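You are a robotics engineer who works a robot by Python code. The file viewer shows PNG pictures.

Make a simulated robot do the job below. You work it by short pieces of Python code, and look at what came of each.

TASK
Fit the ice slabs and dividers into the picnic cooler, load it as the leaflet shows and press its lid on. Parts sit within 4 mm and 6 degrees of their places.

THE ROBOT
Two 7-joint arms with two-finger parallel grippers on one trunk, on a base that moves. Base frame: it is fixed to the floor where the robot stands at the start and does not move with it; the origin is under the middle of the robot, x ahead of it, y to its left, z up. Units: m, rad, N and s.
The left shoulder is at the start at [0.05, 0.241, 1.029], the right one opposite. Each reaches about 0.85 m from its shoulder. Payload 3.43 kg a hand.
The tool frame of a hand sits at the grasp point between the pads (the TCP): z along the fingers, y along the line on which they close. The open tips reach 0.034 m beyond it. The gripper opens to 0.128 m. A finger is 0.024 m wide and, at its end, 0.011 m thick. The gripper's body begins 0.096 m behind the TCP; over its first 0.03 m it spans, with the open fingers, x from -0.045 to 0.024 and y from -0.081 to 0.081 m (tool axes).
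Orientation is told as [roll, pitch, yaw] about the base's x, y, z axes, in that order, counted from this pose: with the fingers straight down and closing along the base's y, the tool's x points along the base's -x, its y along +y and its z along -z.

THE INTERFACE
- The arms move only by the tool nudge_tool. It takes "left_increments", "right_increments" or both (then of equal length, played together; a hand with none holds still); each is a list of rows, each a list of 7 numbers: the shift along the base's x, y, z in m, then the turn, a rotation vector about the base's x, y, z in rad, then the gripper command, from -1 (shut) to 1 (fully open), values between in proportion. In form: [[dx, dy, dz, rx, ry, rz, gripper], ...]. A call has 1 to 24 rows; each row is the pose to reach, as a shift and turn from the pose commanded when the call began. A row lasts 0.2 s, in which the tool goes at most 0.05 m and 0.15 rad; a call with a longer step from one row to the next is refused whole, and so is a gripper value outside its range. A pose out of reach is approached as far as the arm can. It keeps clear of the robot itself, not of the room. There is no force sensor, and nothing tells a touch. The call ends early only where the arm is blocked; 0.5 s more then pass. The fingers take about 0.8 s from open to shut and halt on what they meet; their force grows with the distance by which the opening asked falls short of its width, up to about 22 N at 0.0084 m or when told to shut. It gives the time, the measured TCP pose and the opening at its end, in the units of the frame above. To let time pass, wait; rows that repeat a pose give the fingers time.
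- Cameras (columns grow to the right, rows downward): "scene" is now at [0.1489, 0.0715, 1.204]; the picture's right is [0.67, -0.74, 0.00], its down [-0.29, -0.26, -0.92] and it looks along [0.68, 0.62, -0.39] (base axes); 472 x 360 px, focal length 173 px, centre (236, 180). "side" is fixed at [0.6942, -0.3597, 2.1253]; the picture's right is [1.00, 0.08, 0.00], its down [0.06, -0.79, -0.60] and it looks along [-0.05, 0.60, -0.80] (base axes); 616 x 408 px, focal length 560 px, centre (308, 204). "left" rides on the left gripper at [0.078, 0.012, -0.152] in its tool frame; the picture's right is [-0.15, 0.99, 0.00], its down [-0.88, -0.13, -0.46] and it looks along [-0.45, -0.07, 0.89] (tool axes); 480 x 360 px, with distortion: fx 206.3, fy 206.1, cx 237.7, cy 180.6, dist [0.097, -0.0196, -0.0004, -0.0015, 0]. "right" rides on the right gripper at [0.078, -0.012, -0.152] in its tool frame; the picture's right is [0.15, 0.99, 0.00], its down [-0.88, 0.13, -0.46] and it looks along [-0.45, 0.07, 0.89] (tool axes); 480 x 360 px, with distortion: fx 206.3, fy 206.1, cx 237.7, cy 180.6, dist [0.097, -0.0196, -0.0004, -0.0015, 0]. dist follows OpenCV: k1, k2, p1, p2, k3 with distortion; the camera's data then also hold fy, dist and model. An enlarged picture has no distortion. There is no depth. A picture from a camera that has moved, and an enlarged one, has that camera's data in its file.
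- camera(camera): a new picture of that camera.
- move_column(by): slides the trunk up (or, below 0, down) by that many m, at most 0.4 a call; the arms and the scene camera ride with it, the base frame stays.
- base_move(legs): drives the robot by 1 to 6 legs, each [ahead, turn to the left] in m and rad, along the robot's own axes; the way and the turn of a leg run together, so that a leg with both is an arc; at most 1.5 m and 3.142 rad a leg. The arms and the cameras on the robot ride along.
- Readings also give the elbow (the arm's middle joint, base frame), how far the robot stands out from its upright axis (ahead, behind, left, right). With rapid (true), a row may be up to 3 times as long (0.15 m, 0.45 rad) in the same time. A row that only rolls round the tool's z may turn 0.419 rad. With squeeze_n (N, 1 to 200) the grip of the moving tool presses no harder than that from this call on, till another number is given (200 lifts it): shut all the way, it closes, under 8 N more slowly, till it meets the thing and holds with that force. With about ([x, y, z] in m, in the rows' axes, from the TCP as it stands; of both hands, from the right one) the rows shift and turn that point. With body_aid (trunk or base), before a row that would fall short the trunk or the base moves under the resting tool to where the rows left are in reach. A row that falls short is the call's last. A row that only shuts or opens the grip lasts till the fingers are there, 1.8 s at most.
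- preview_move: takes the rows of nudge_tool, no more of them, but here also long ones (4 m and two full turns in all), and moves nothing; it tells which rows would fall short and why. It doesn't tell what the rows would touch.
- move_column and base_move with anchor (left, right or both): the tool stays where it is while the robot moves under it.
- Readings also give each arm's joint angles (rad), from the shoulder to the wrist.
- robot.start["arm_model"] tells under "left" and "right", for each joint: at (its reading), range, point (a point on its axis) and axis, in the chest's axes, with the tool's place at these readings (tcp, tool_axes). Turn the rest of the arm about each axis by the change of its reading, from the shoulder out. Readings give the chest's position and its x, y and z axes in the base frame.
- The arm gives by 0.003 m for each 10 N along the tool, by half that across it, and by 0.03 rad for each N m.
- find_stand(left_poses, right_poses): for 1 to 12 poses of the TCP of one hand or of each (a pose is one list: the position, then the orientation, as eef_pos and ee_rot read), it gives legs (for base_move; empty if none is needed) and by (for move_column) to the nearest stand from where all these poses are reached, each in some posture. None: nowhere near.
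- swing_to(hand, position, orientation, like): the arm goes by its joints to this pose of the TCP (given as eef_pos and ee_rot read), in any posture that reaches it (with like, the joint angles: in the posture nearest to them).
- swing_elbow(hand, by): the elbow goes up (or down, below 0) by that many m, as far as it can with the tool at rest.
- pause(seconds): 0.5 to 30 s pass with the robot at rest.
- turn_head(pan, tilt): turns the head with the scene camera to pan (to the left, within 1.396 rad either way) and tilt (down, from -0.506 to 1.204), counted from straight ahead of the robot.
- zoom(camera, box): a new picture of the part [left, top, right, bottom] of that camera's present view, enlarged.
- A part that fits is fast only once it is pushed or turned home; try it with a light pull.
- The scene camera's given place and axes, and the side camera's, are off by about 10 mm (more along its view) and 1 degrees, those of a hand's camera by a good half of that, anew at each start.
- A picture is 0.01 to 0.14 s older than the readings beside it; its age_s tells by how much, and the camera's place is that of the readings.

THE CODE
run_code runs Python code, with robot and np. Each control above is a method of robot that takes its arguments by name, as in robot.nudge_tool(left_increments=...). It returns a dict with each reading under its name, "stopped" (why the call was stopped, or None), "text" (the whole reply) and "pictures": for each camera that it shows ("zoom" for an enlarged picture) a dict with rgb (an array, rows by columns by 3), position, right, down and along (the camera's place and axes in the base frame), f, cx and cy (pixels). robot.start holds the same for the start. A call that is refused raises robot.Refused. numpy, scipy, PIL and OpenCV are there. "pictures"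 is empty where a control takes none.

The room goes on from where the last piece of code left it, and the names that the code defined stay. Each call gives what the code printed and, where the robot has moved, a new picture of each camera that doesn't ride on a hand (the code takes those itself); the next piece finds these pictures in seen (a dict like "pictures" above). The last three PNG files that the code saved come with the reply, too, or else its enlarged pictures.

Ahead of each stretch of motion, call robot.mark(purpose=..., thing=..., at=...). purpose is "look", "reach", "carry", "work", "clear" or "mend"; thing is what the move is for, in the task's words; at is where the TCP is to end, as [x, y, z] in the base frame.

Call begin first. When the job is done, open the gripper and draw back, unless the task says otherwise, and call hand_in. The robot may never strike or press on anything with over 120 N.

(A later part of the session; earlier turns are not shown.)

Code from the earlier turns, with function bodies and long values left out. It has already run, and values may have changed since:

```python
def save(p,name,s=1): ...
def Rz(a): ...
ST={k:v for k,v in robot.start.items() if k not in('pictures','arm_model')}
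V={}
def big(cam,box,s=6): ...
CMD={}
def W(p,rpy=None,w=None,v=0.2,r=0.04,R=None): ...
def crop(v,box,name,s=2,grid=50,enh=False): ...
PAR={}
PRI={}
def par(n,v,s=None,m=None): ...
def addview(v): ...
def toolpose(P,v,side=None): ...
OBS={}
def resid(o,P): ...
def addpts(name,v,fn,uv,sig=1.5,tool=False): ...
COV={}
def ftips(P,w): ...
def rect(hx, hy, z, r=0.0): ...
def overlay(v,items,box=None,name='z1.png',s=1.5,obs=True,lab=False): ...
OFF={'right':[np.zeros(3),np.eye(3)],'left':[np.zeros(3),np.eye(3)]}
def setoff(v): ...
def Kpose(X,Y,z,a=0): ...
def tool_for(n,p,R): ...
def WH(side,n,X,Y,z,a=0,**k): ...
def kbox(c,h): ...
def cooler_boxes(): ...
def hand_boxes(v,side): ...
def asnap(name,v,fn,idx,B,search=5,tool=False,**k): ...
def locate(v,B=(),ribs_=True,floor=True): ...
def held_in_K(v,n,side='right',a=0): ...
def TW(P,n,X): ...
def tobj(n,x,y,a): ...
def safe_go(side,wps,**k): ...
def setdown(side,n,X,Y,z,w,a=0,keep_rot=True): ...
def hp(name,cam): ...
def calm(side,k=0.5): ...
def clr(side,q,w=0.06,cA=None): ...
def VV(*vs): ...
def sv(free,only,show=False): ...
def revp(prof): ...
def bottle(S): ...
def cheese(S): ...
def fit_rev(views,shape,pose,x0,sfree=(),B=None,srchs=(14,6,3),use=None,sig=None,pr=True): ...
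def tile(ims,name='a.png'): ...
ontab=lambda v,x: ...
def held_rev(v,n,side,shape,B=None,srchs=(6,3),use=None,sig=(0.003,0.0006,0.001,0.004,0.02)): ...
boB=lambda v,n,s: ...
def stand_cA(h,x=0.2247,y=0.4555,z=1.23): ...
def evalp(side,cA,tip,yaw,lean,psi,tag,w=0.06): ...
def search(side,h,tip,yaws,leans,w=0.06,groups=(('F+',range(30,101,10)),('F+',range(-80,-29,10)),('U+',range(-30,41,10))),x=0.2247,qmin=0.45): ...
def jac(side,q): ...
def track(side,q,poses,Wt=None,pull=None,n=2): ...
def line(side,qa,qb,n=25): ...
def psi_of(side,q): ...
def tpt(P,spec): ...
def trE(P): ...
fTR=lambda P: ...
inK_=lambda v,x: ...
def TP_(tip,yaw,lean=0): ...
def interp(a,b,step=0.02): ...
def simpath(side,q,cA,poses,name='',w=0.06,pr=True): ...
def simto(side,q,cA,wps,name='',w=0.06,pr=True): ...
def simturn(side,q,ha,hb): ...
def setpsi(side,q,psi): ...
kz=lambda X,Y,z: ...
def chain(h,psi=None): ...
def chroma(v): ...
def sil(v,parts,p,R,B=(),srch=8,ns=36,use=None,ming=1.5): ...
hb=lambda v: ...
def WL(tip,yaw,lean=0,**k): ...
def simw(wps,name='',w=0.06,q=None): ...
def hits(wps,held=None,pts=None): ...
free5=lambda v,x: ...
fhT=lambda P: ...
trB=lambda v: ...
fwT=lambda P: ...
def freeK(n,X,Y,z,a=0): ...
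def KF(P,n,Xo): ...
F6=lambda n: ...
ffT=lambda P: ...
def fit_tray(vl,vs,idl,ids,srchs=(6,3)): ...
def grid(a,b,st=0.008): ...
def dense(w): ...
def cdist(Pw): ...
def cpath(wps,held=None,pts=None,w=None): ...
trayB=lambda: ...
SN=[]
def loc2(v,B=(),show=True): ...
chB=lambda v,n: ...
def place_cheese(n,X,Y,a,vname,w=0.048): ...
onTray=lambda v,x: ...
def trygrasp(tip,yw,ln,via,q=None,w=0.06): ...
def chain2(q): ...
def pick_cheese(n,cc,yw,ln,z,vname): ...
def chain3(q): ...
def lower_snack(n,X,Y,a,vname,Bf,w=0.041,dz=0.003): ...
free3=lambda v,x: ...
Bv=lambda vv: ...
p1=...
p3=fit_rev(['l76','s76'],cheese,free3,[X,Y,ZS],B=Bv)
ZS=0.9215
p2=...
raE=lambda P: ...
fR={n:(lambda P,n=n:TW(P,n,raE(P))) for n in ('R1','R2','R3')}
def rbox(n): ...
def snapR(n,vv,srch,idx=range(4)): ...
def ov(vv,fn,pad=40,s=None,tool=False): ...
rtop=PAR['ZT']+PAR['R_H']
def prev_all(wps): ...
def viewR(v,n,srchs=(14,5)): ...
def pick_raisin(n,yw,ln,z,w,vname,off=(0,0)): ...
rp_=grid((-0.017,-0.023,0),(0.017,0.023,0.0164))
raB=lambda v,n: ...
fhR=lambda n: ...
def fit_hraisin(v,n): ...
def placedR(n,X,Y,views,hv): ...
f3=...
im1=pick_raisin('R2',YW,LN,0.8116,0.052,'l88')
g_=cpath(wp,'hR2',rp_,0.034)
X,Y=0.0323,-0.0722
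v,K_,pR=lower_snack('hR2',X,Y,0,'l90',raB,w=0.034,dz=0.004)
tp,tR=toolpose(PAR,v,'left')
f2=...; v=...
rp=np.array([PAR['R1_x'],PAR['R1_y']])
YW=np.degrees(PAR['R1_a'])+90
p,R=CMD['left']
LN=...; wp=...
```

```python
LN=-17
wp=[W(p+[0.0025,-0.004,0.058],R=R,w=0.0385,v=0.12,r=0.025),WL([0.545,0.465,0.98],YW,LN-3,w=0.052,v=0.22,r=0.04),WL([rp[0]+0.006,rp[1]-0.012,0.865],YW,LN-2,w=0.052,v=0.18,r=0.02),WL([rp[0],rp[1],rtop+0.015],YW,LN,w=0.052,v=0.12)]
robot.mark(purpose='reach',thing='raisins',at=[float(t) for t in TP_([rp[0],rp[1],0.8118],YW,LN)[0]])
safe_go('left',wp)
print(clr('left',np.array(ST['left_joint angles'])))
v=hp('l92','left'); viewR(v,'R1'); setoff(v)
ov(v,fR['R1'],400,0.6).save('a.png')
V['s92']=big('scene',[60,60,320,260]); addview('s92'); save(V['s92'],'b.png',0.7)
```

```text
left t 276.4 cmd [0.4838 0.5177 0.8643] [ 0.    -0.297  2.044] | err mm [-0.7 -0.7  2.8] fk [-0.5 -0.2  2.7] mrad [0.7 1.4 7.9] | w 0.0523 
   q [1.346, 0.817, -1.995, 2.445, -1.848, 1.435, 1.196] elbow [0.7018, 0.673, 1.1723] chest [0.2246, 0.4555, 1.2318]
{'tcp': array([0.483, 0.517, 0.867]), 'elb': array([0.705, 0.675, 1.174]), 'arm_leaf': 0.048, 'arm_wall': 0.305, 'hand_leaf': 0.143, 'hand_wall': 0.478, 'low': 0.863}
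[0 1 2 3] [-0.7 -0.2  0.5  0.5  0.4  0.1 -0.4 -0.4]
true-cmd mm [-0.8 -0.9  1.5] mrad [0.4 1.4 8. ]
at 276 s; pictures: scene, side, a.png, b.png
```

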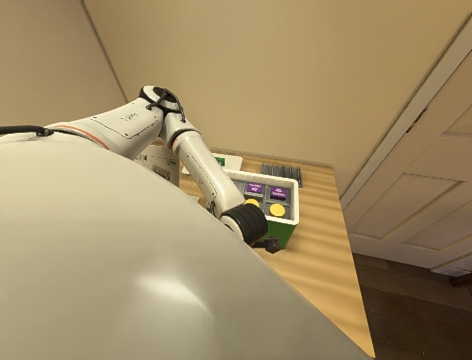

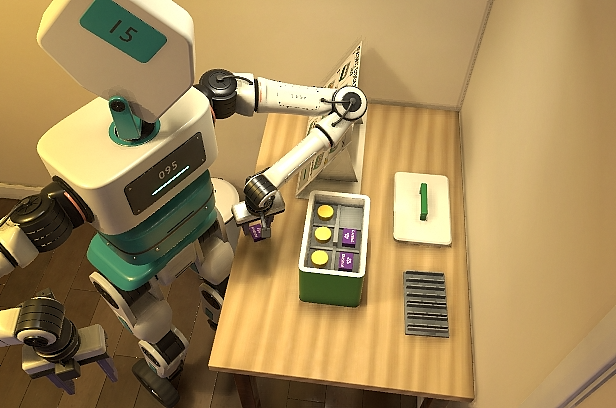

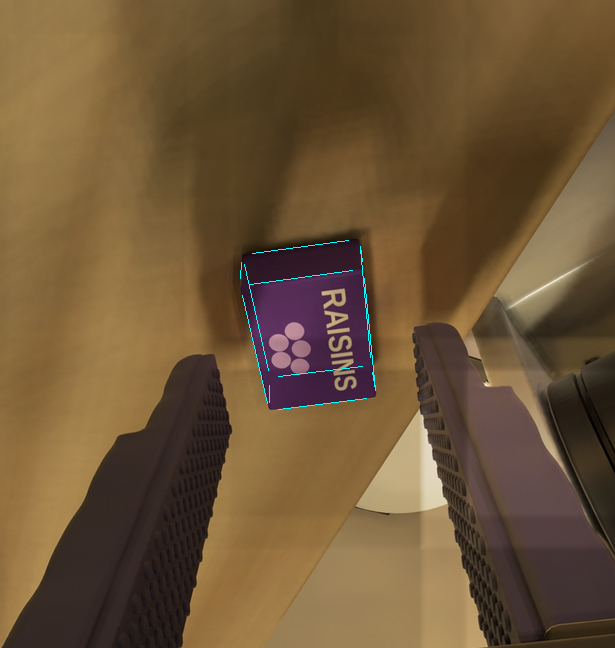

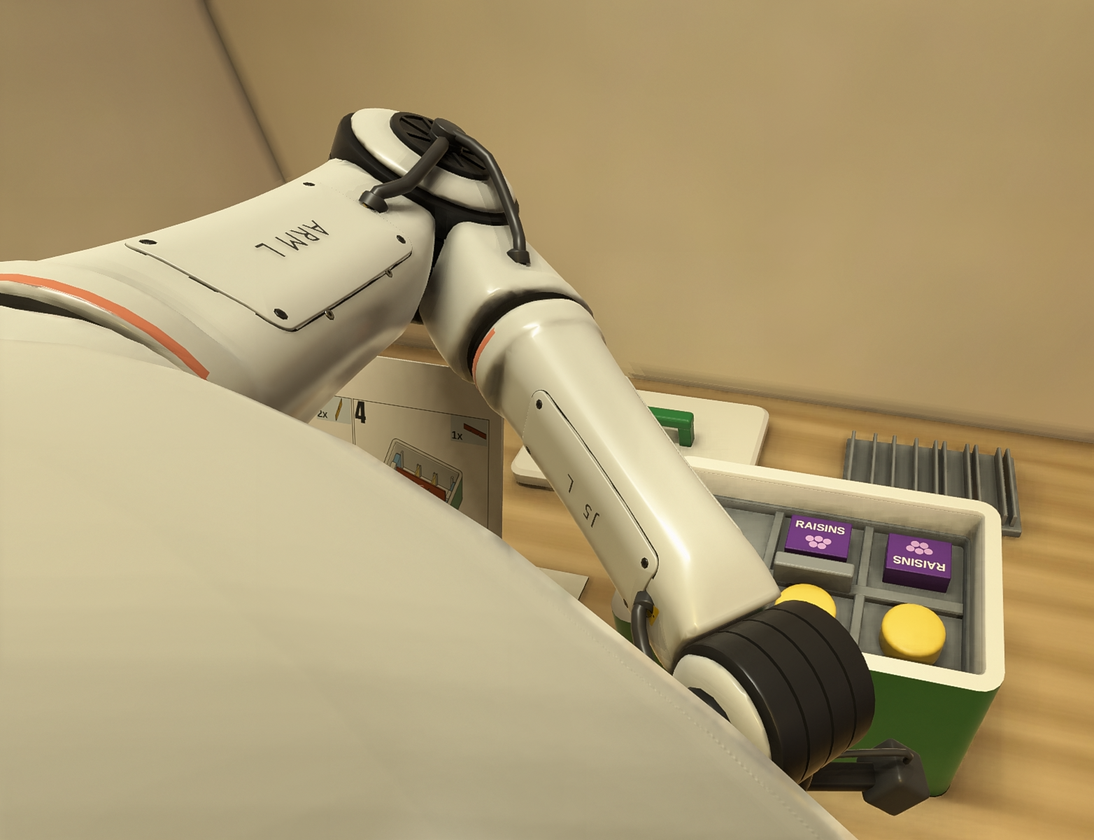

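```python
im1=pick_raisin('R1',YW,LN,0.8122,0.052,'l93')
im1.save('a.png')
assert 0.031<ST['left_width']<0.037
X,Y=0.0324,0.0722
calm('left',0)
wp=[WL([rp[0]+0.004,rp[1]-0.008,0.86],YW,LN-2,v=0.12,r=0.02),WL([0.55,0.475,0.998],YW-6,LN-3,v=0.2,r=0.04),WH('left','hR1',X,Y,0.968,a=0,v=0.2)]
qe=simw(wp,'R1 in'); g_=cpath(wp,'hR1',rp_,0.034); print(g_); assert min(g_)>10
robot.mark(purpose='carry',thing='raisins',at=[float(t) for t in tool_for('hR1',*Kpose(X,Y,ZS,0))[0]])
safe_go('left',wp)
v=hp('l94','left'); loc2(v,raB(v,'hR1')); setoff(v)
PRI['hR1_z']=(PAR['hR1_z'],0.0004)
fit_hraisin(v,'hR1'); held_in_K(v,'hR1','left',0)
overlay(v,[(ffT,),(fhR('hR1'),True)],[700,100,2000,1300],'b.png',0.7)
```

```text
down       arm leaf 0.037 wall 0.306 hand leaf 0.134 wall 0.478 margin 0.08 (q4) q [1.3, 0.8, -2.03, 2.4, -1.92, 1.41, 1.18] elb [0.703, 0.673, 1.162]
left t 277.5 cmd [0.4843 0.5184 0.8446] [-0.001 -0.296  2.037] | err mm [0.4 0.2 2.3] fk [ 0.7 -0.7  1.8] mrad [1.1 0.7 6.3] | w 0.0523 
   q [1.302, 0.806, -2.023, 2.4, -1.908, 1.41, 1.171] elbow [0.7014, 0.6758, 1.1591] chest [0.2246, 0.4555, 1.2317]
left over mm [-1.  -0.6 -2. ]
left t 279.1 cmd [0.4832 0.5178 0.8426] [-0.001 -0.296  2.037] | err mm [ 0.5 -1.4  2. ] fk [ 0.5 -1.7  2.4] mrad [2.  1.1 5.3] | w 0.0337 
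   q [1.297, 0.799, -2.023, 2.398, -1.915, 1.408, 1.178] elbow [0.704, 0.6732, 1.1627] chest [0.2246, 0.4555, 1.2317]
[1 2 3] [ 0.  -0.2  0.9  0.  -0.3 -1.1]
[0.0021 0.     0.0451] tip [0.4792 0.5252 0.8123]
R1 in      arm leaf 0.039 wall 0.279 hand leaf 0.139 wall 0.250 margin 0.08 (q4) q [1.7, 1.04, -1.71, 1.94, -1.55, 1.82, -0.12] elb [0.692, 0.737, 1.252]
[37, 36, 38, 53, 62, 57, 47, 30, 25, 23, 31, 25, 21]
left t 282.1 cmd [0.7359 0.5085 1.0138] [-0.002 -0.297  1.524] | err mm [ 1.3 -1.3  1.2] fk [-0.1 -0.1  0.8] mrad [2.9 3.1 4.9] | w 0.0337 
   q [1.691, 1.037, -1.695, 1.936, -1.553, 1.831, -0.117] elbow [0.6955, 0.7354, 1.251] chest [0.2246, 0.4554, 1.2326]
[('K@l94', [0, 1, 3], np.float64(0.7)), ('fT@l94', [0, 1, 2, 4, 6, 12, 13, 14, 18, 19, 20, 21, 22, 24, 25, 26], np.float64(1.48))]
true-cmd mm [ 0.4 -0.6 -0.1] mrad [4.6 3.9 2.6]
[1 2 3 4 6] [ 0.8  0.6  0.2 -1.  -0.2 -0.7 -0.2 -2.1  1.4  0.4] {'hR1_x': 2.4, 'hR1_y': 0.2, 'hR1_z': 44.7, 'hR1_rx': 2.4, 'hR1_ry': 1.1, 'hR1_a': 3.1}
hR1 in cooler mm [ 33.6  70.7 970.4] mrad [ 6.6  3.8 -2.2]
at 282 s; pictures: scene, side, a.png, b.png
```

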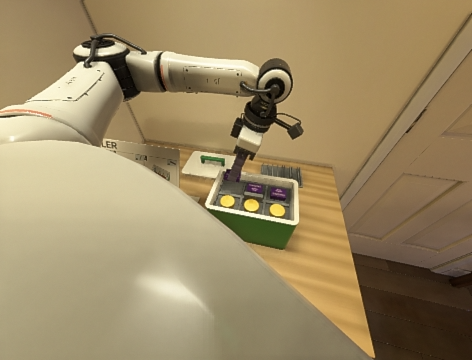

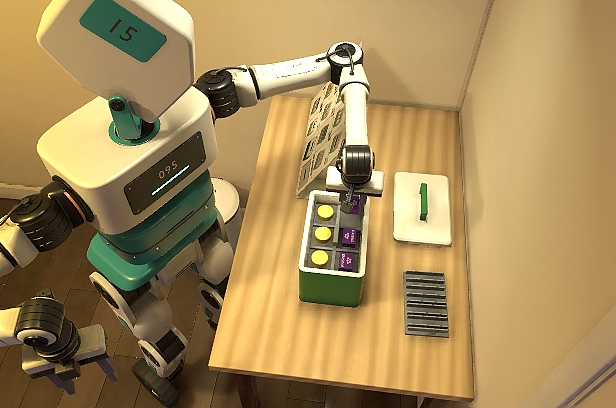

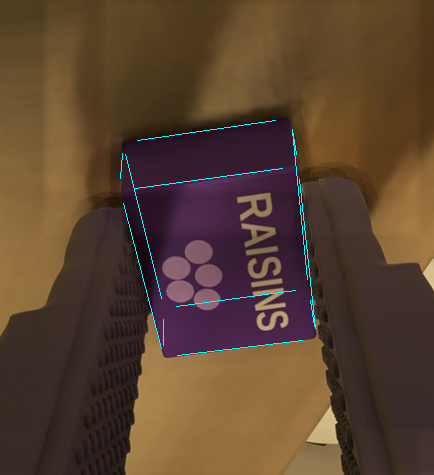

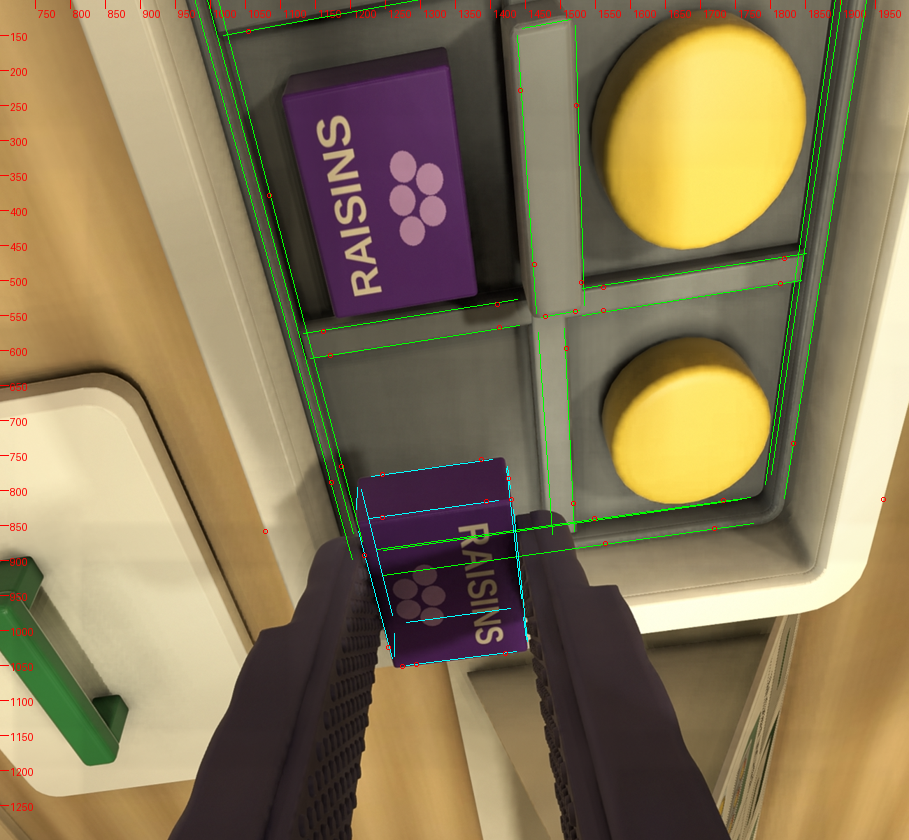

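```python
v,K_,pR=lower_snack('hR1',X,Y,0,'l95',raB,w=0.034,dz=0.004)
tp,tR=toolpose(PAR,v,'left'); print('lowest fingertip corner over the tray floor mm',round(((np.array(ftips(PAR,0.034))@tR.T+tp)[:,2].min()-ZS)*1e3,1))
if np.hypot(K_[0]-X,K_[1]-Y)<0.004 and 0<K_[2]-ZS<0.008:
    setdown('left','hR1',X+0.3*(K_[0]-X),Y+0.3*(K_[1]-Y),ZS+0.0005,0.0385,a=0)
    v=hp('l96','left'); loc2(v,raB(v,'hR1'))
    V['s96']=big('scene',[190,150,320,260]); addview('s96'); locate('s96',hand_boxes(v,'left')+trayB(),False,False)
    f1=placedR('pR1',X,Y,[v],v)
    f3=placedR('pR3',0.033,0,[v],v)
    overlay('s96',[(lambda P:f1(P)[:4],),(lambda P:f2(P)[:4],),(lambda P:f3(P)[:4],)],[80,80,720,480],'b.png',1.4,obs=False)
    overlay(v,[(f1,),(f3,)],[800,100,1900,1250],'c.png',0.6,obs=False)
```

```text
cooler gap [16, 5, 5, 5]
left t 283.3 cmd [0.735  0.51   0.9695] [-0.006 -0.291  1.527] | err mm [ 0.4 -1.3  0.5] fk [-0.1 -1.1  1.3] mrad [1.5 5.1 2.1] | w 0.0337 
   q [1.63, 1.038, -1.761, 1.941, -1.625, 1.723, -0.105] elbow [0.6952, 0.7361, 1.2392] chest [0.2248, 0.4553, 1.2326]
[('K@l95', [0, 1, 3], np.float64(0.76)), ('fT@l95', [0, 1, 2, 4, 12, 13, 14, 15, 20, 21, 22, 24, 25, 26], np.float64(1.82))]
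true-cmd mm [ 0.2 -0.4 -0.1] mrad [1.6 4.1 0.9]
hR1 in cooler mm [ 32.5  71.8 925.9] mrad [-3.   0.1 -1.7]
lowest fingertip corner over the tray floor mm 11.7
left t 284.6 cmd [0.7349 0.5103 0.9656] [-0.006 -0.291  1.527] | err mm [-0.5  0.2  1.2] fk [ 0.2 -0.7  1.4] mrad [3.5 5.  2.1] | w 0.0385 
   q [1.623, 1.038, -1.765, 1.939, -1.632, 1.716, -0.105] elbow [0.6953, 0.7379, 1.2382] chest [0.2247, 0.4553, 1.2326]
[('K@l96', [0, 1, 3], np.float64(0.6)), ('fT@l96', [0, 1, 2, 4, 12, 13, 14, 15, 20, 21, 22, 24, 25, 26], np.float64(1.74))]
cooler edges [0, 1, 2, 3] rms 0.26
pR1 {'x': 32.6, 'y': 73.2, 'z': 921.0, 'rx': -0.8, 'ry': -0.1, 'a': 2.9} [('pR1@l96', [0, 1, 2, 3], np.float64(1.2))]
Traceback (most recent call last):
  File "code162", line 9, in <module>
    f3=placedR('pR3',0.033,0,[v],v)
  File "code155", line 14, in placedR
    sv(F6(n),nm)
    ~~^^^^^^^^^^
  File "code94", line 3, in sv
    fs_,os_=set(free),set(only); return solve(free=lambda k:k in fs_,only=lambda n:n in os_,show=show)
                                        ~~~~~^^^^^^^^^^^^^^^^^^^^^^^^^^^^^^^^^^^^^^^^^^^^^^^^^^^^^^^^^
  File "code19", line 51, in solve
    obs,deps=zip(*[(o,[k for k in d if k in ix]) for o,d in zip(obs,deps) if any(k in ix for k in d)])
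    ^^^^^^^^
ValueError: not enough values to unpack (expected 2, got 0)
at 285 s; pictures: scene, side, 4330_zoom.png, 4331_zoom.png, 4332_zoom.png
```

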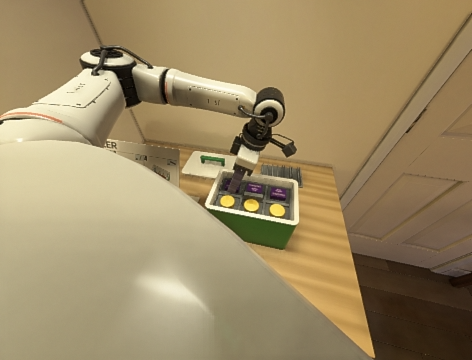

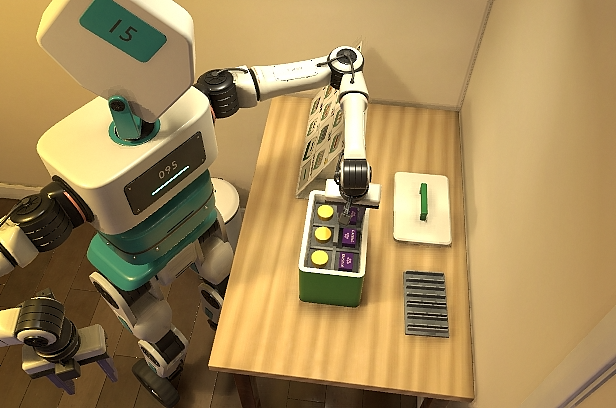

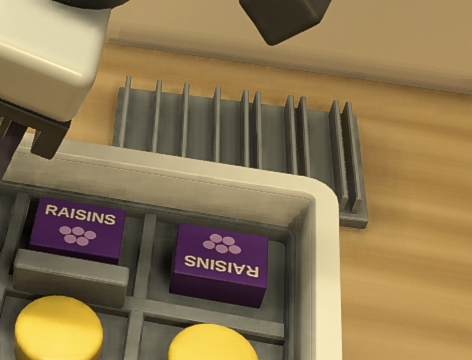

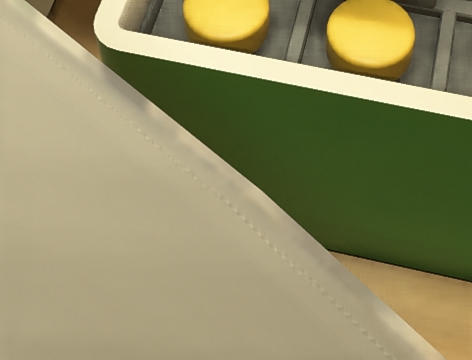

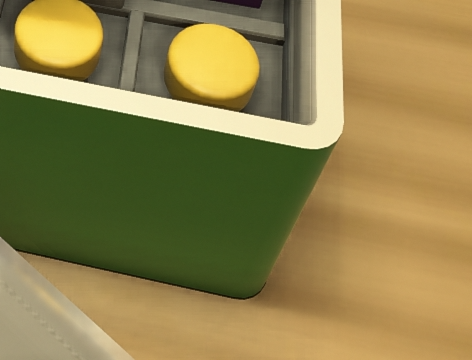

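```python
crop('r32',[1930,800,2703,1320],'a.png',1.5,50,True)
crop('s33',[830,160,1260,400],'b.png',2.8,20,True)
crop('d55',[890,470,1300,940],'c.png',2.2,50,True)
```

```text
at 285 s; pictures: a.png, b.png, c.png
```

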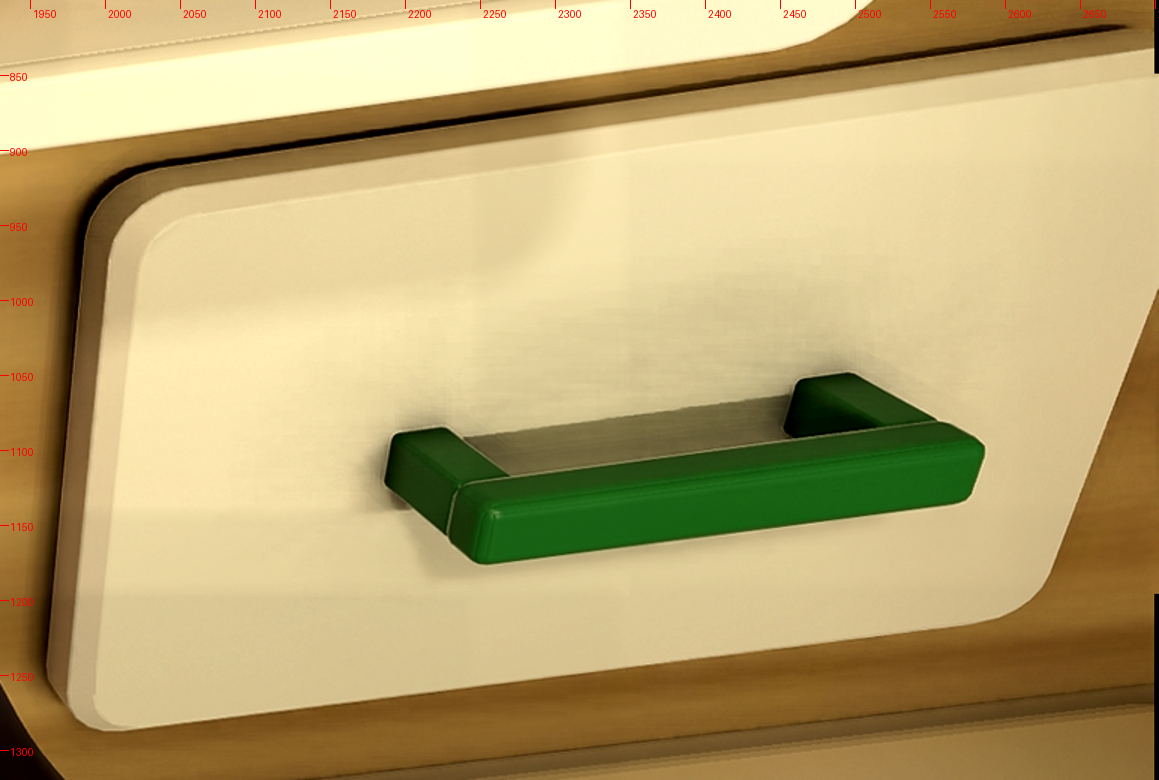

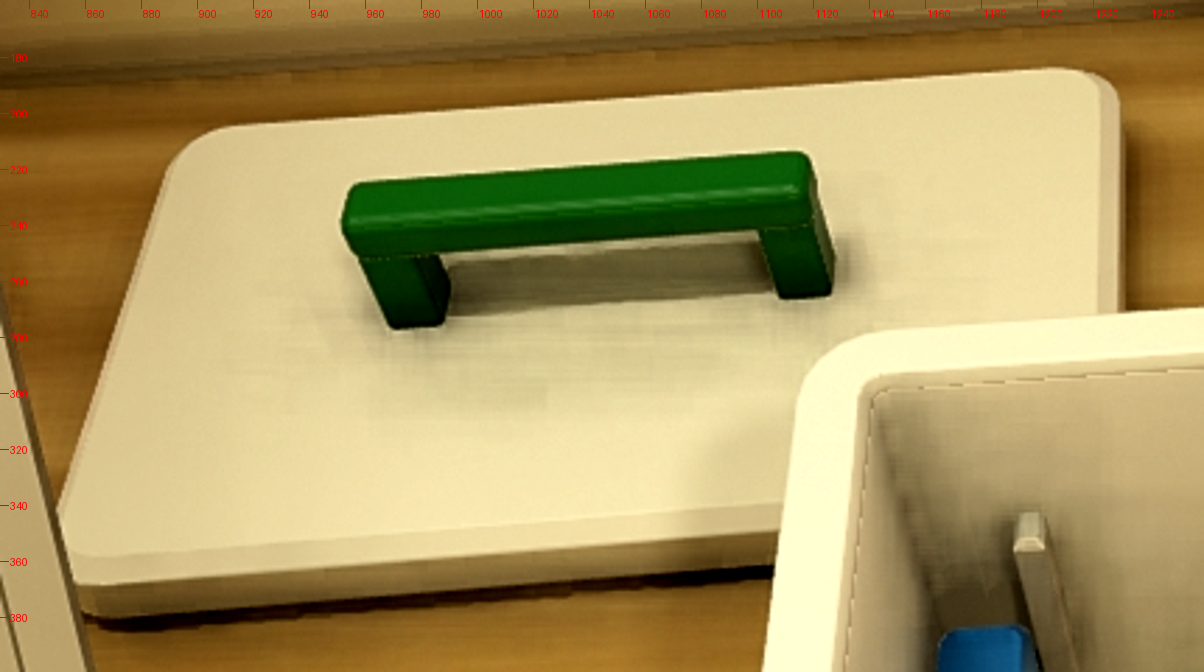

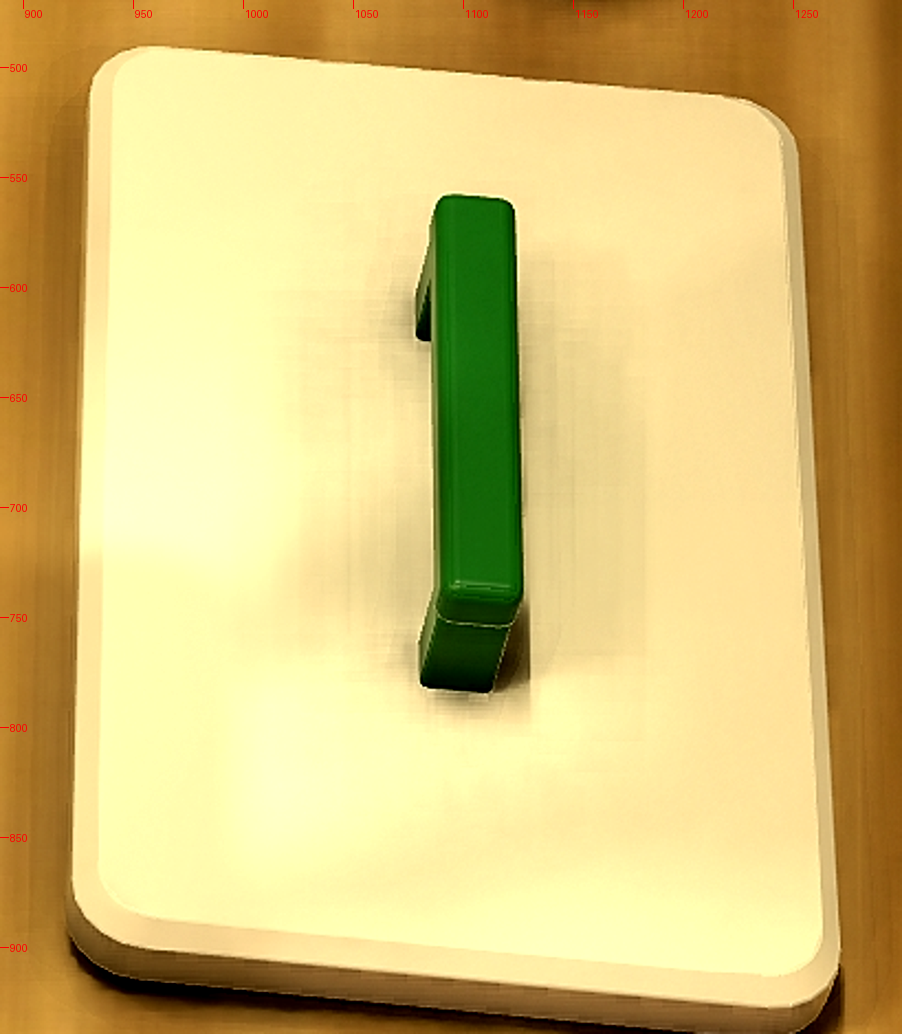

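```python
for k,x in dict(L_hx=0.080,L_hy=0.125,L_z0=0.010,L_z1=0.021,L_z2=0.024,L_c=0.005,L_bx=0.008,L_by=0.055,L_pw=0.014,L_b0=0.048,L_b1=0.058).items(): par(k,x,0.008)
tobj('LD',0.9455,0.654,0.12)
def lpt(P,sp): return TW(P,'LD',[[a*P['L_bx'],b*(P['L_by']-c*P['L_pw']),P['L_z2']] for a,b,c in sp])
D={'r32':[((-1,-1,0),(2191.3,1088.7)),((-1,-1,1),(2226.7,1084.7)),((1,-1,0),(2186,1122)),((-1,1,1),(2461.3,1052.7)),((-1,1,0),(2497.3,1048))],
's33':[((-1,1,0),(968.9,277.1)),((-1,1,1),(988.6,276.1)),((-1,-1,1),(1107.9,266.4)),((-1,-1,0),(1127.1,265.4))],
'd55':[((-1,-1,0),(1080.9,781.8)),((1,-1,0),(1114.1,785)),((-1,1,1),(1079.1,623.6))]}
for vv,L_ in D.items(): addpts('LDp@'+vv,vv,(lambda P,sp=[a for a,b in L_]:lpt(P,sp)),np.array([b for a,b in L_])-0.5)
LK=[k for k in PAR if k.startswith('L_')]+['LD_x','LD_y','LD_a']
pn=['LDp@'+vv for vv in D]; sv(['L_bx','L_by','L_pw','L_z2','LD_x','LD_y','LD_a'],pn)
print({k:round(float(PAR[k])*1e3,1) for k in LK},[np.abs(resid(OBS[k],PAR)).max().round(1) for k in pn])
dz=PAR['L_z2']-0.024
for k in ('L_z0','L_z1','L_b0','L_b1'): PAR[k]+=dz
def ldE(P):
    return np.array(list(rect(P['L_hx'],P['L_hy'],P['L_z0'],0.02))+list(rect(P['L_hx'],P['L_hy'],P['L_z1'],0.02))+list(rect(P['L_hx']-P['L_c'],P['L_hy']-P['L_c'],P['L_z2'],0.016))+list(rect(P['L_bx']-0.0005,P['L_by']-0.0005,P['L_b1']-0.0005,0.003))+list(rect(P['L_bx'],P['L_by'],P['L_b0'],0.003)))
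fLD=lambda P:TW(P,'LD',ldE(P))
overlay('r32',[(fLD,)],[1930,800,2703,1320],'a.png',1.4,obs=False); overlay('d55',[(fLD,)],[890,470,1300,960],'b.png',1.8,obs=False); overlay('s33',[(fLD,)],[830,160,1260,400],'c.png',2.5,obs=False)
```

```text
{'L_hx': 80.0, 'L_hy': 125.0, 'L_z0': 10.0, 'L_z1': 21.0, 'L_z2': 22.4, 'L_c': 5.0, 'L_bx': 7.4, 'L_by': 54.3, 'L_pw': 12.7, 'L_b0': 48.0, 'L_b1': 58.0, 'LD_x': 945.6, 'LD_y': 655.3, 'LD_a': -23.2} [np.float64(0.7), np.float64(0.5), np.float64(0.8)]
at 285 s; pictures: a.png, b.png, c.png
```

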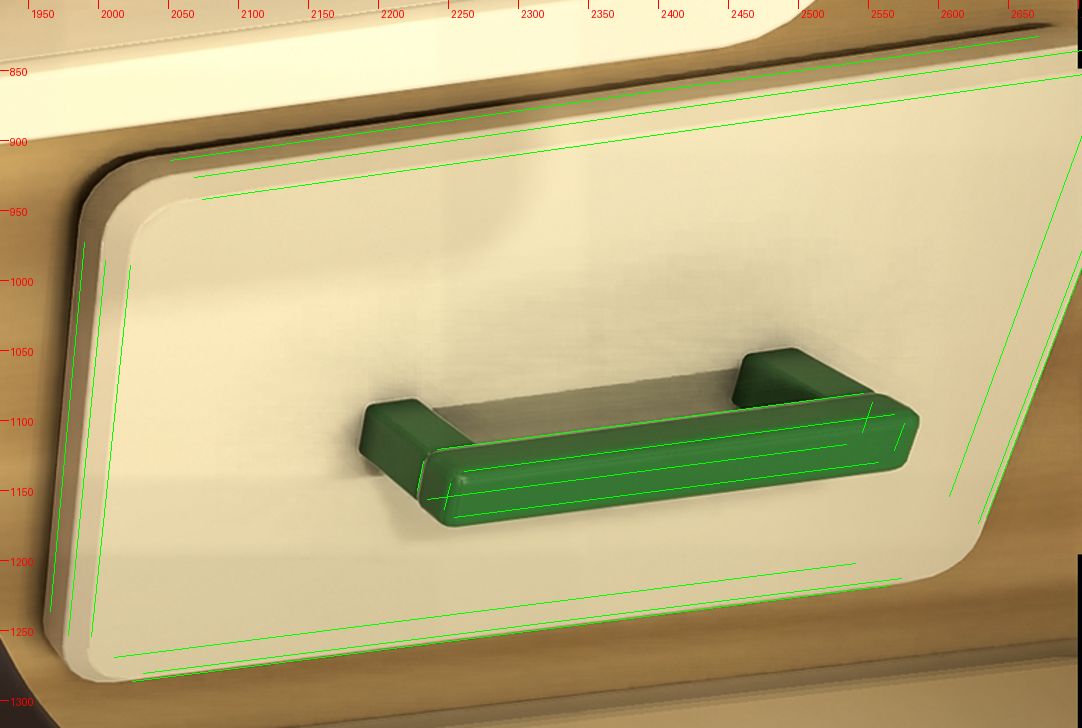

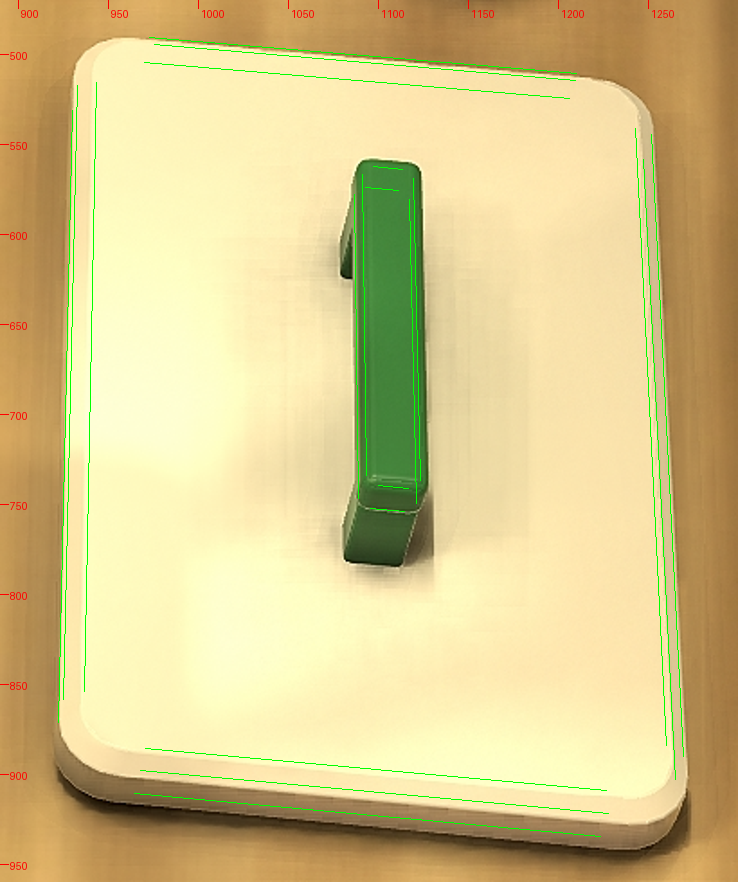

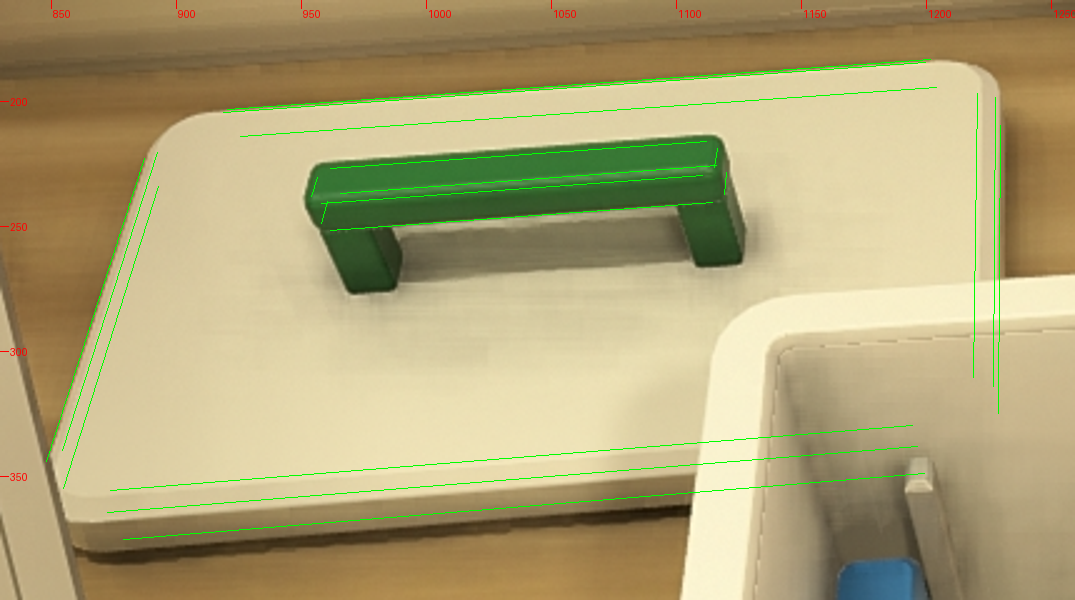

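```python
PAR.update(L_hx=0.081,L_hy=0.126,L_z0=0.0060,L_z1=0.0178,L_z2=0.0222,L_c=0.0055,L_b1=0.0585,L_bx=0.0078)
EV={'r32':[0,2,4,6,8,10,9,11,13,16],'d55':[2,6,10,11,4,5,13,15,16],'s33':[0,4,8,9,6,10,13,16],'l56':[1,3,5,7,9,11,10],'l72':[3,7,11,8],'l64':[2,6,10,0,4,8]}
for srch in (3,2.5,2):
    nm=[]
    for vv,idx in EV.items():
        asnap('LDe@'+vv,vv,fLD,idx,cooler_boxes()+(hand_boxes(vv,V[vv]['cam']) if vv[0] in 'rl' else [])+(trB('l64') if False else []),srch)
        if 'LDe@'+vv in OBS: nm.append('LDe@'+vv)
    sv(LK+VV('l56','l72'),pn+nm)
print({k:(round(float(PAR[k])*1e3,1),round(float(COV[k])*1e3,1)) for k in LK})
for k in nm: print(k,OBS[k]['idx'].tolist(),np.round(resid(OBS[k],PAR),1).tolist())
overlay('r32',[(fLD,)],[1930,800,2703,1320],'a.png',1.4,obs=False); overlay('d55',[(fLD,)],[890,700,1300,960],'b.png',2.2,obs=False)
# the lid as drawn in the leaflet's step 10
crop('l41',[760,280,1040,660],'c.png',2.4,1000,True)
```

```text
{'L_hx': (81.0, 0.2), 'L_hy': (126.1, 0.2), 'L_z0': (5.8, 0.5), 'L_z1': (17.9, 0.5), 'L_z2': (22.5, 0.3), 'L_c': (4.9, 0.2), 'L_bx': (7.6, 0.2), 'L_by': (54.4, 0.2), 'L_pw': (12.8, 0.4), 'L_b0': (46.5, 0.5), 'L_b1': (59.5, 0.4), 'LD_x': (945.6, 0.2), 'LD_y': (655.4, 0.2), 'LD_a': (-22.6, 1.0)}
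LDe@r32 [0, 2, 4, 6, 8, 10, 9, 11, 13, 16] [-0.2, 0.1, -0.9, -0.9, -0.2, -0.2, -0.9, -0.7, -0.2, -0.7, -0.2, -0.0, 0.7, 1.2, -0.2, -0.2, 0.1, 0.4, 1.4, -0.5]
LDe@d55 [2, 6, 10, 11, 4, 5, 15, 16] [0.5, 1.1, 0.6, 1.2, 0.9, 1.5, -0.5, 0.0, -0.7, -0.1, -0.4, -0.2, -0.3, -0.1, -1.7, -1.7]
LDe@s33 [0, 4, 8, 9, 6, 10, 13, 16] [-0.4, -0.2, -0.7, -0.7, -1.1, -0.8, -0.4, -0.4, -0.4, -0.1, -0.1, 0.2, -0.7, -0.7, 0.4, -0.5]
LDe@l56 [3, 7, 11] [-1.2, -1.2, -0.4, 0.2, 1.6, 1.7]
LDe@l72 [7, 11, 8] [-0.3, 0.4, -0.1, -0.1, -0.3, 0.4]
LDe@l64 [0, 4, 8] [0.5, 0.9, 0.7, 0.6, 0.8, 0.1]
at 285 s; pictures: a.png, b.png, c.png
```

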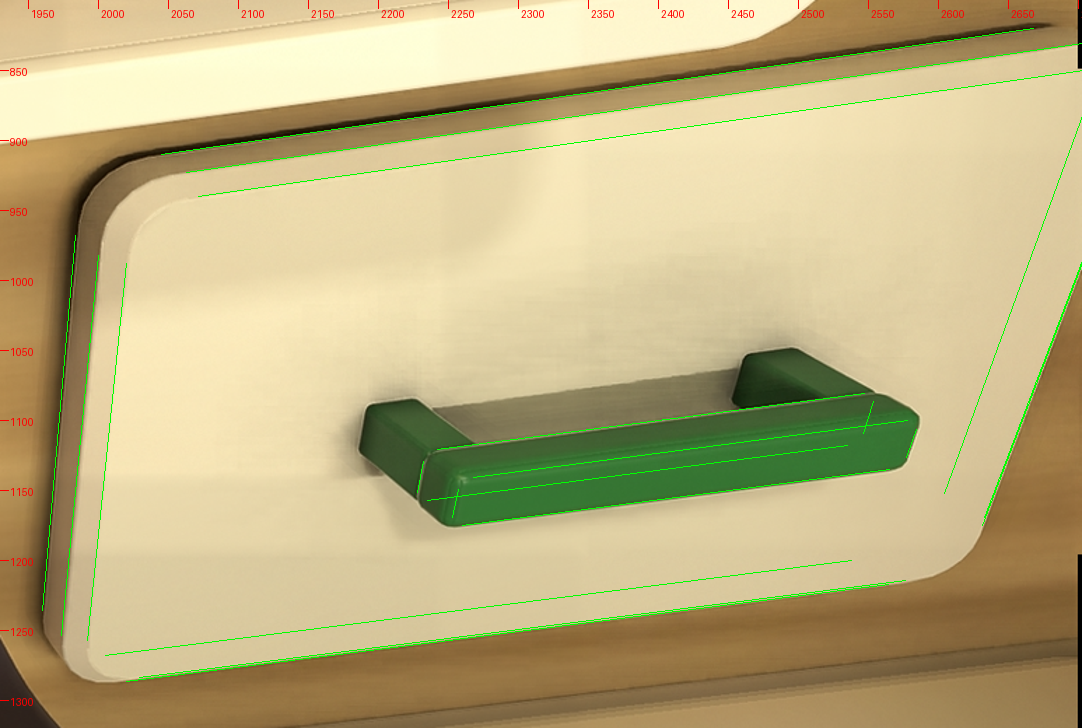

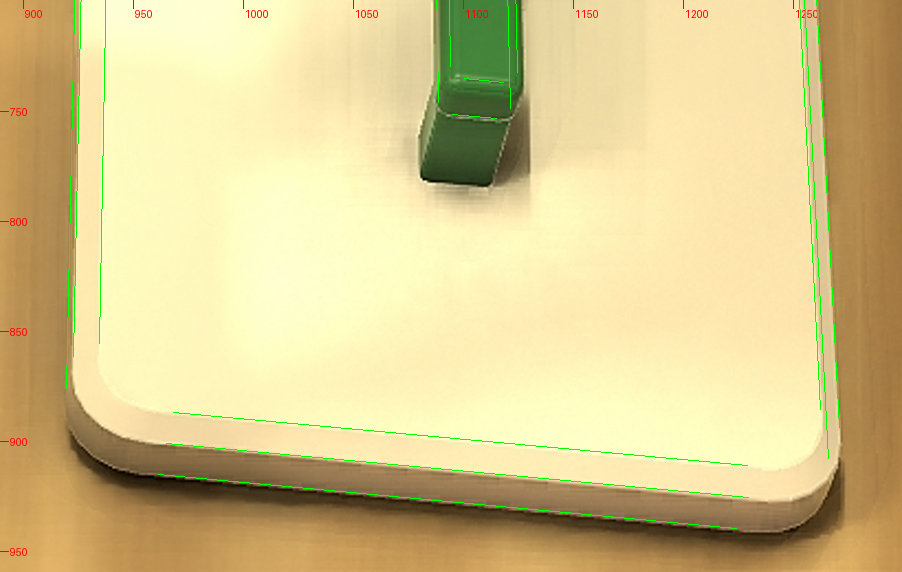

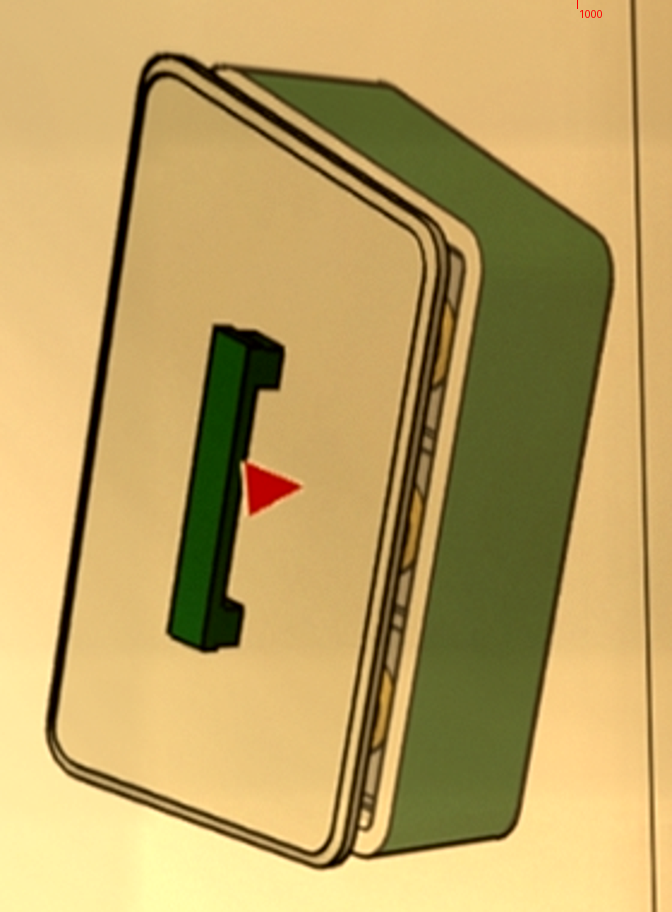

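```python
lx,ly,la=PAR['LD_x'],PAR['LD_y'],PAR['LD_a']; YW=np.degrees(la)+90; ltop=PAR['ZT']+PAR['L_b1']
p,R=CMD['left']; OFF['left']=[np.array([0,0,-0.0005]),np.eye(3)]
wp=[W(p+[0.0,-0.004,0.058],R=R,w=0.0385,v=0.12,r=0.025),WL([lx-0.03,ly-0.02,0.96],YW,0,w=0.045,v=0.24,r=0.05),WL([lx,ly,ltop+0.012],YW,0,w=0.045,v=0.14)]
w2=wp+[WL([lx,ly,0.8245],YW,0,w=0.045,v=0.1)]; qg=simw(w2,'lid'); g_=cpath(w2); print(g_); ok=prev_all(w2)
robot.mark(purpose='reach',thing='lid',at=[lx,ly,0.8585])
assert ok and min(g_)>=2 and clr('left',qg)['arm_leaf']>0.03
safe_go('left',wp)
v=hp('l97','left')
def lid_boxes(p,R): return [(p+R@[0,0,0.014],np.array([0.0755,0.1206,0.0078]),R),(p+R@[0,0,0.053],np.array([0.0066,0.0534,0.0055]),R)]
for srch in (10,4):
    asnap('LDe@'+v,v,fLD,[4,5,6,7,8,9,10,11,12,13,14,15],hand_boxes(v,'left')+lid_boxes(np.array([lx,ly,PAR['ZT']]),Rz(la)),srch); sv(VV(v),['LDe@'+v])
print(OBS['LDe@'+v]['idx'],np.round(resid(OBS['LDe@'+v],PAR),1)); setoff(v)
overlay(v,[(fLD,)],[300,0,2400,1500],'a.png',0.45,obs=False)
V['s97']=big('scene',[190,150,320,260]); addview('s97'); V['d97']=big('side',[290,180,380,290]); addview('d97')
SN.append(lambda: kbox([0.0326,0.073,ZS-PAR['K_z']+0.0082],[0.017,0.023,0.008]))
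locate('s97',trayB(),False,False)
for k,x in zip(F6('pR3'),(0.0335,0.0007,ZS,0,0,0)): PAR[k]=x
def placedR2(n,views):
    fn=lambda P:KF(P,n,raE(P))
    for srch in (3.5,2.5):
        nm=[]
        for vv in views:
            own=(Kpose(PAR[n+'_x'],PAR[n+'_y'],PAR[n+'_z']+0.0082)[0],np.array([0.0162,0.0223,0.0074]),Rz(PAR['K_a']+PAR[n+'_a']))
            asnap(n+'@'+vv,vv,fn,range(4),cooler_boxes()+trayB()+[own]+(hand_boxes(vv,'left') if vv[0]=='l' else []),srch)
            if n+'@'+vv in OBS: nm.append(n+'@'+vv)
        sv(F6(n),nm)
    print(n,{k[len(n)+1:]:round(float(PAR[k])*1e3,1) for k in F6(n)},[(k,OBS[k]['idx'].tolist(),float(np.abs(resid(OBS[k],PAR)).max().round(1))) for k in nm]); return fn
f1=placedR2('pR1',['s97','d97']); f2=placedR2('pR2',['s97','d97']); f3=placedR2('pR3',['s97','d97'])
pcs=[fit_rev(['s97','d97'],cheese,free3,p,B=lambda vv:cooler_boxes()+trayB(),srchs=(5,3)) for p in (p1,p2,p3)]
overlay('s97',[(lambda P:f1(P)[:4],),(lambda P:f2(P)[:4],),(lambda P:f3(P)[:4],)],[80,80,720,480],'b.png',1.4,obs=False)
overlay('d97',[(lambda P:f1(P)[:4],),(lambda P:f2(P)[:4],),(lambda P:f3(P)[:4],)],[30,40,510,600],'c.png',1.4,obs=False)
```

```text
lid        arm leaf 0.068 wall 0.073 hand leaf 0.073 wall 0.045 margin 0.19 (q6) q [1.36, 1.11, -1.75, 0.96, -1.43, 1.22, -1.15] elb [0.682, 0.758, 1.197]
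[3, 8, 27, 28, 20, 36, 78, 103, 115, 114, 106, 102, 98, 98]
14 every row is in reach
left t 287.5 cmd [0.9456 0.6554 0.9059] [0.    0.    1.548] | err mm [-2.  -2.2  0.5] fk [-1.6 -1.4  0.4] mrad [ 6.  -2.1  2.8] | w 0.0454 
   q [1.452, 1.161, -1.716, 1.045, -1.489, 1.33, -1.103] elbow [0.6768, 0.7713, 1.2125] chest [0.2246, 0.4553, 1.2326]
[ 4  5  6  7  8  9 10 11 12 14 15] [ 1.1  0.8 -1.  -0.6 -0.4  0.1  2.6  2.3 -0.3 -1.   0.1  0.8  2.4  2.8 -0.5 -0.7  0.4 -0.3 -1.7 -2.4 -0.3 -0.3]
true-cmd mm [-2.2 -2.2 -0.4] mrad [ 8.1 -2.2  3.6]
cooler edges [0, 1, 2, 3] rms 0.29
pR1 {'x': 31.6, 'y': 71.9, 'z': 923.0, 'rx': -0.3, 'ry': 0.1, 'a': 1.2} [('pR1@s97', [0, 1, 2, 3], 1.0), ('pR1@d97', [0, 1, 2, 3], 0.8)]
pR2 {'x': 31.7, 'y': -71.7, 'z': 923.1, 'rx': -0.2, 'ry': 0.1, 'a': 5.0} [('pR2@s97', [0, 1, 2, 3], 2.0), ('pR2@d97', [0, 1, 2, 3], 0.7)]
pR3 {'x': 34.0, 'y': 2.2, 'z': 918.2, 'rx': -0.1, 'ry': 0.1, 'a': 8.5} [('pR3@s97', [0, 1, 2, 3], 1.3), ('pR3@d97', [0, 1, 2], 0.5)]
fit [-34.3  71.3 924.4] n [27, 36] median px 0.43
fit [-32.9   0.8 924.7] n [28, 36] median px 0.43
fit [-33.5 -71.7 924. ] n [28, 36] median px 0.49
at 287 s; pictures: scene, side, a.png, b.png, c.png
```

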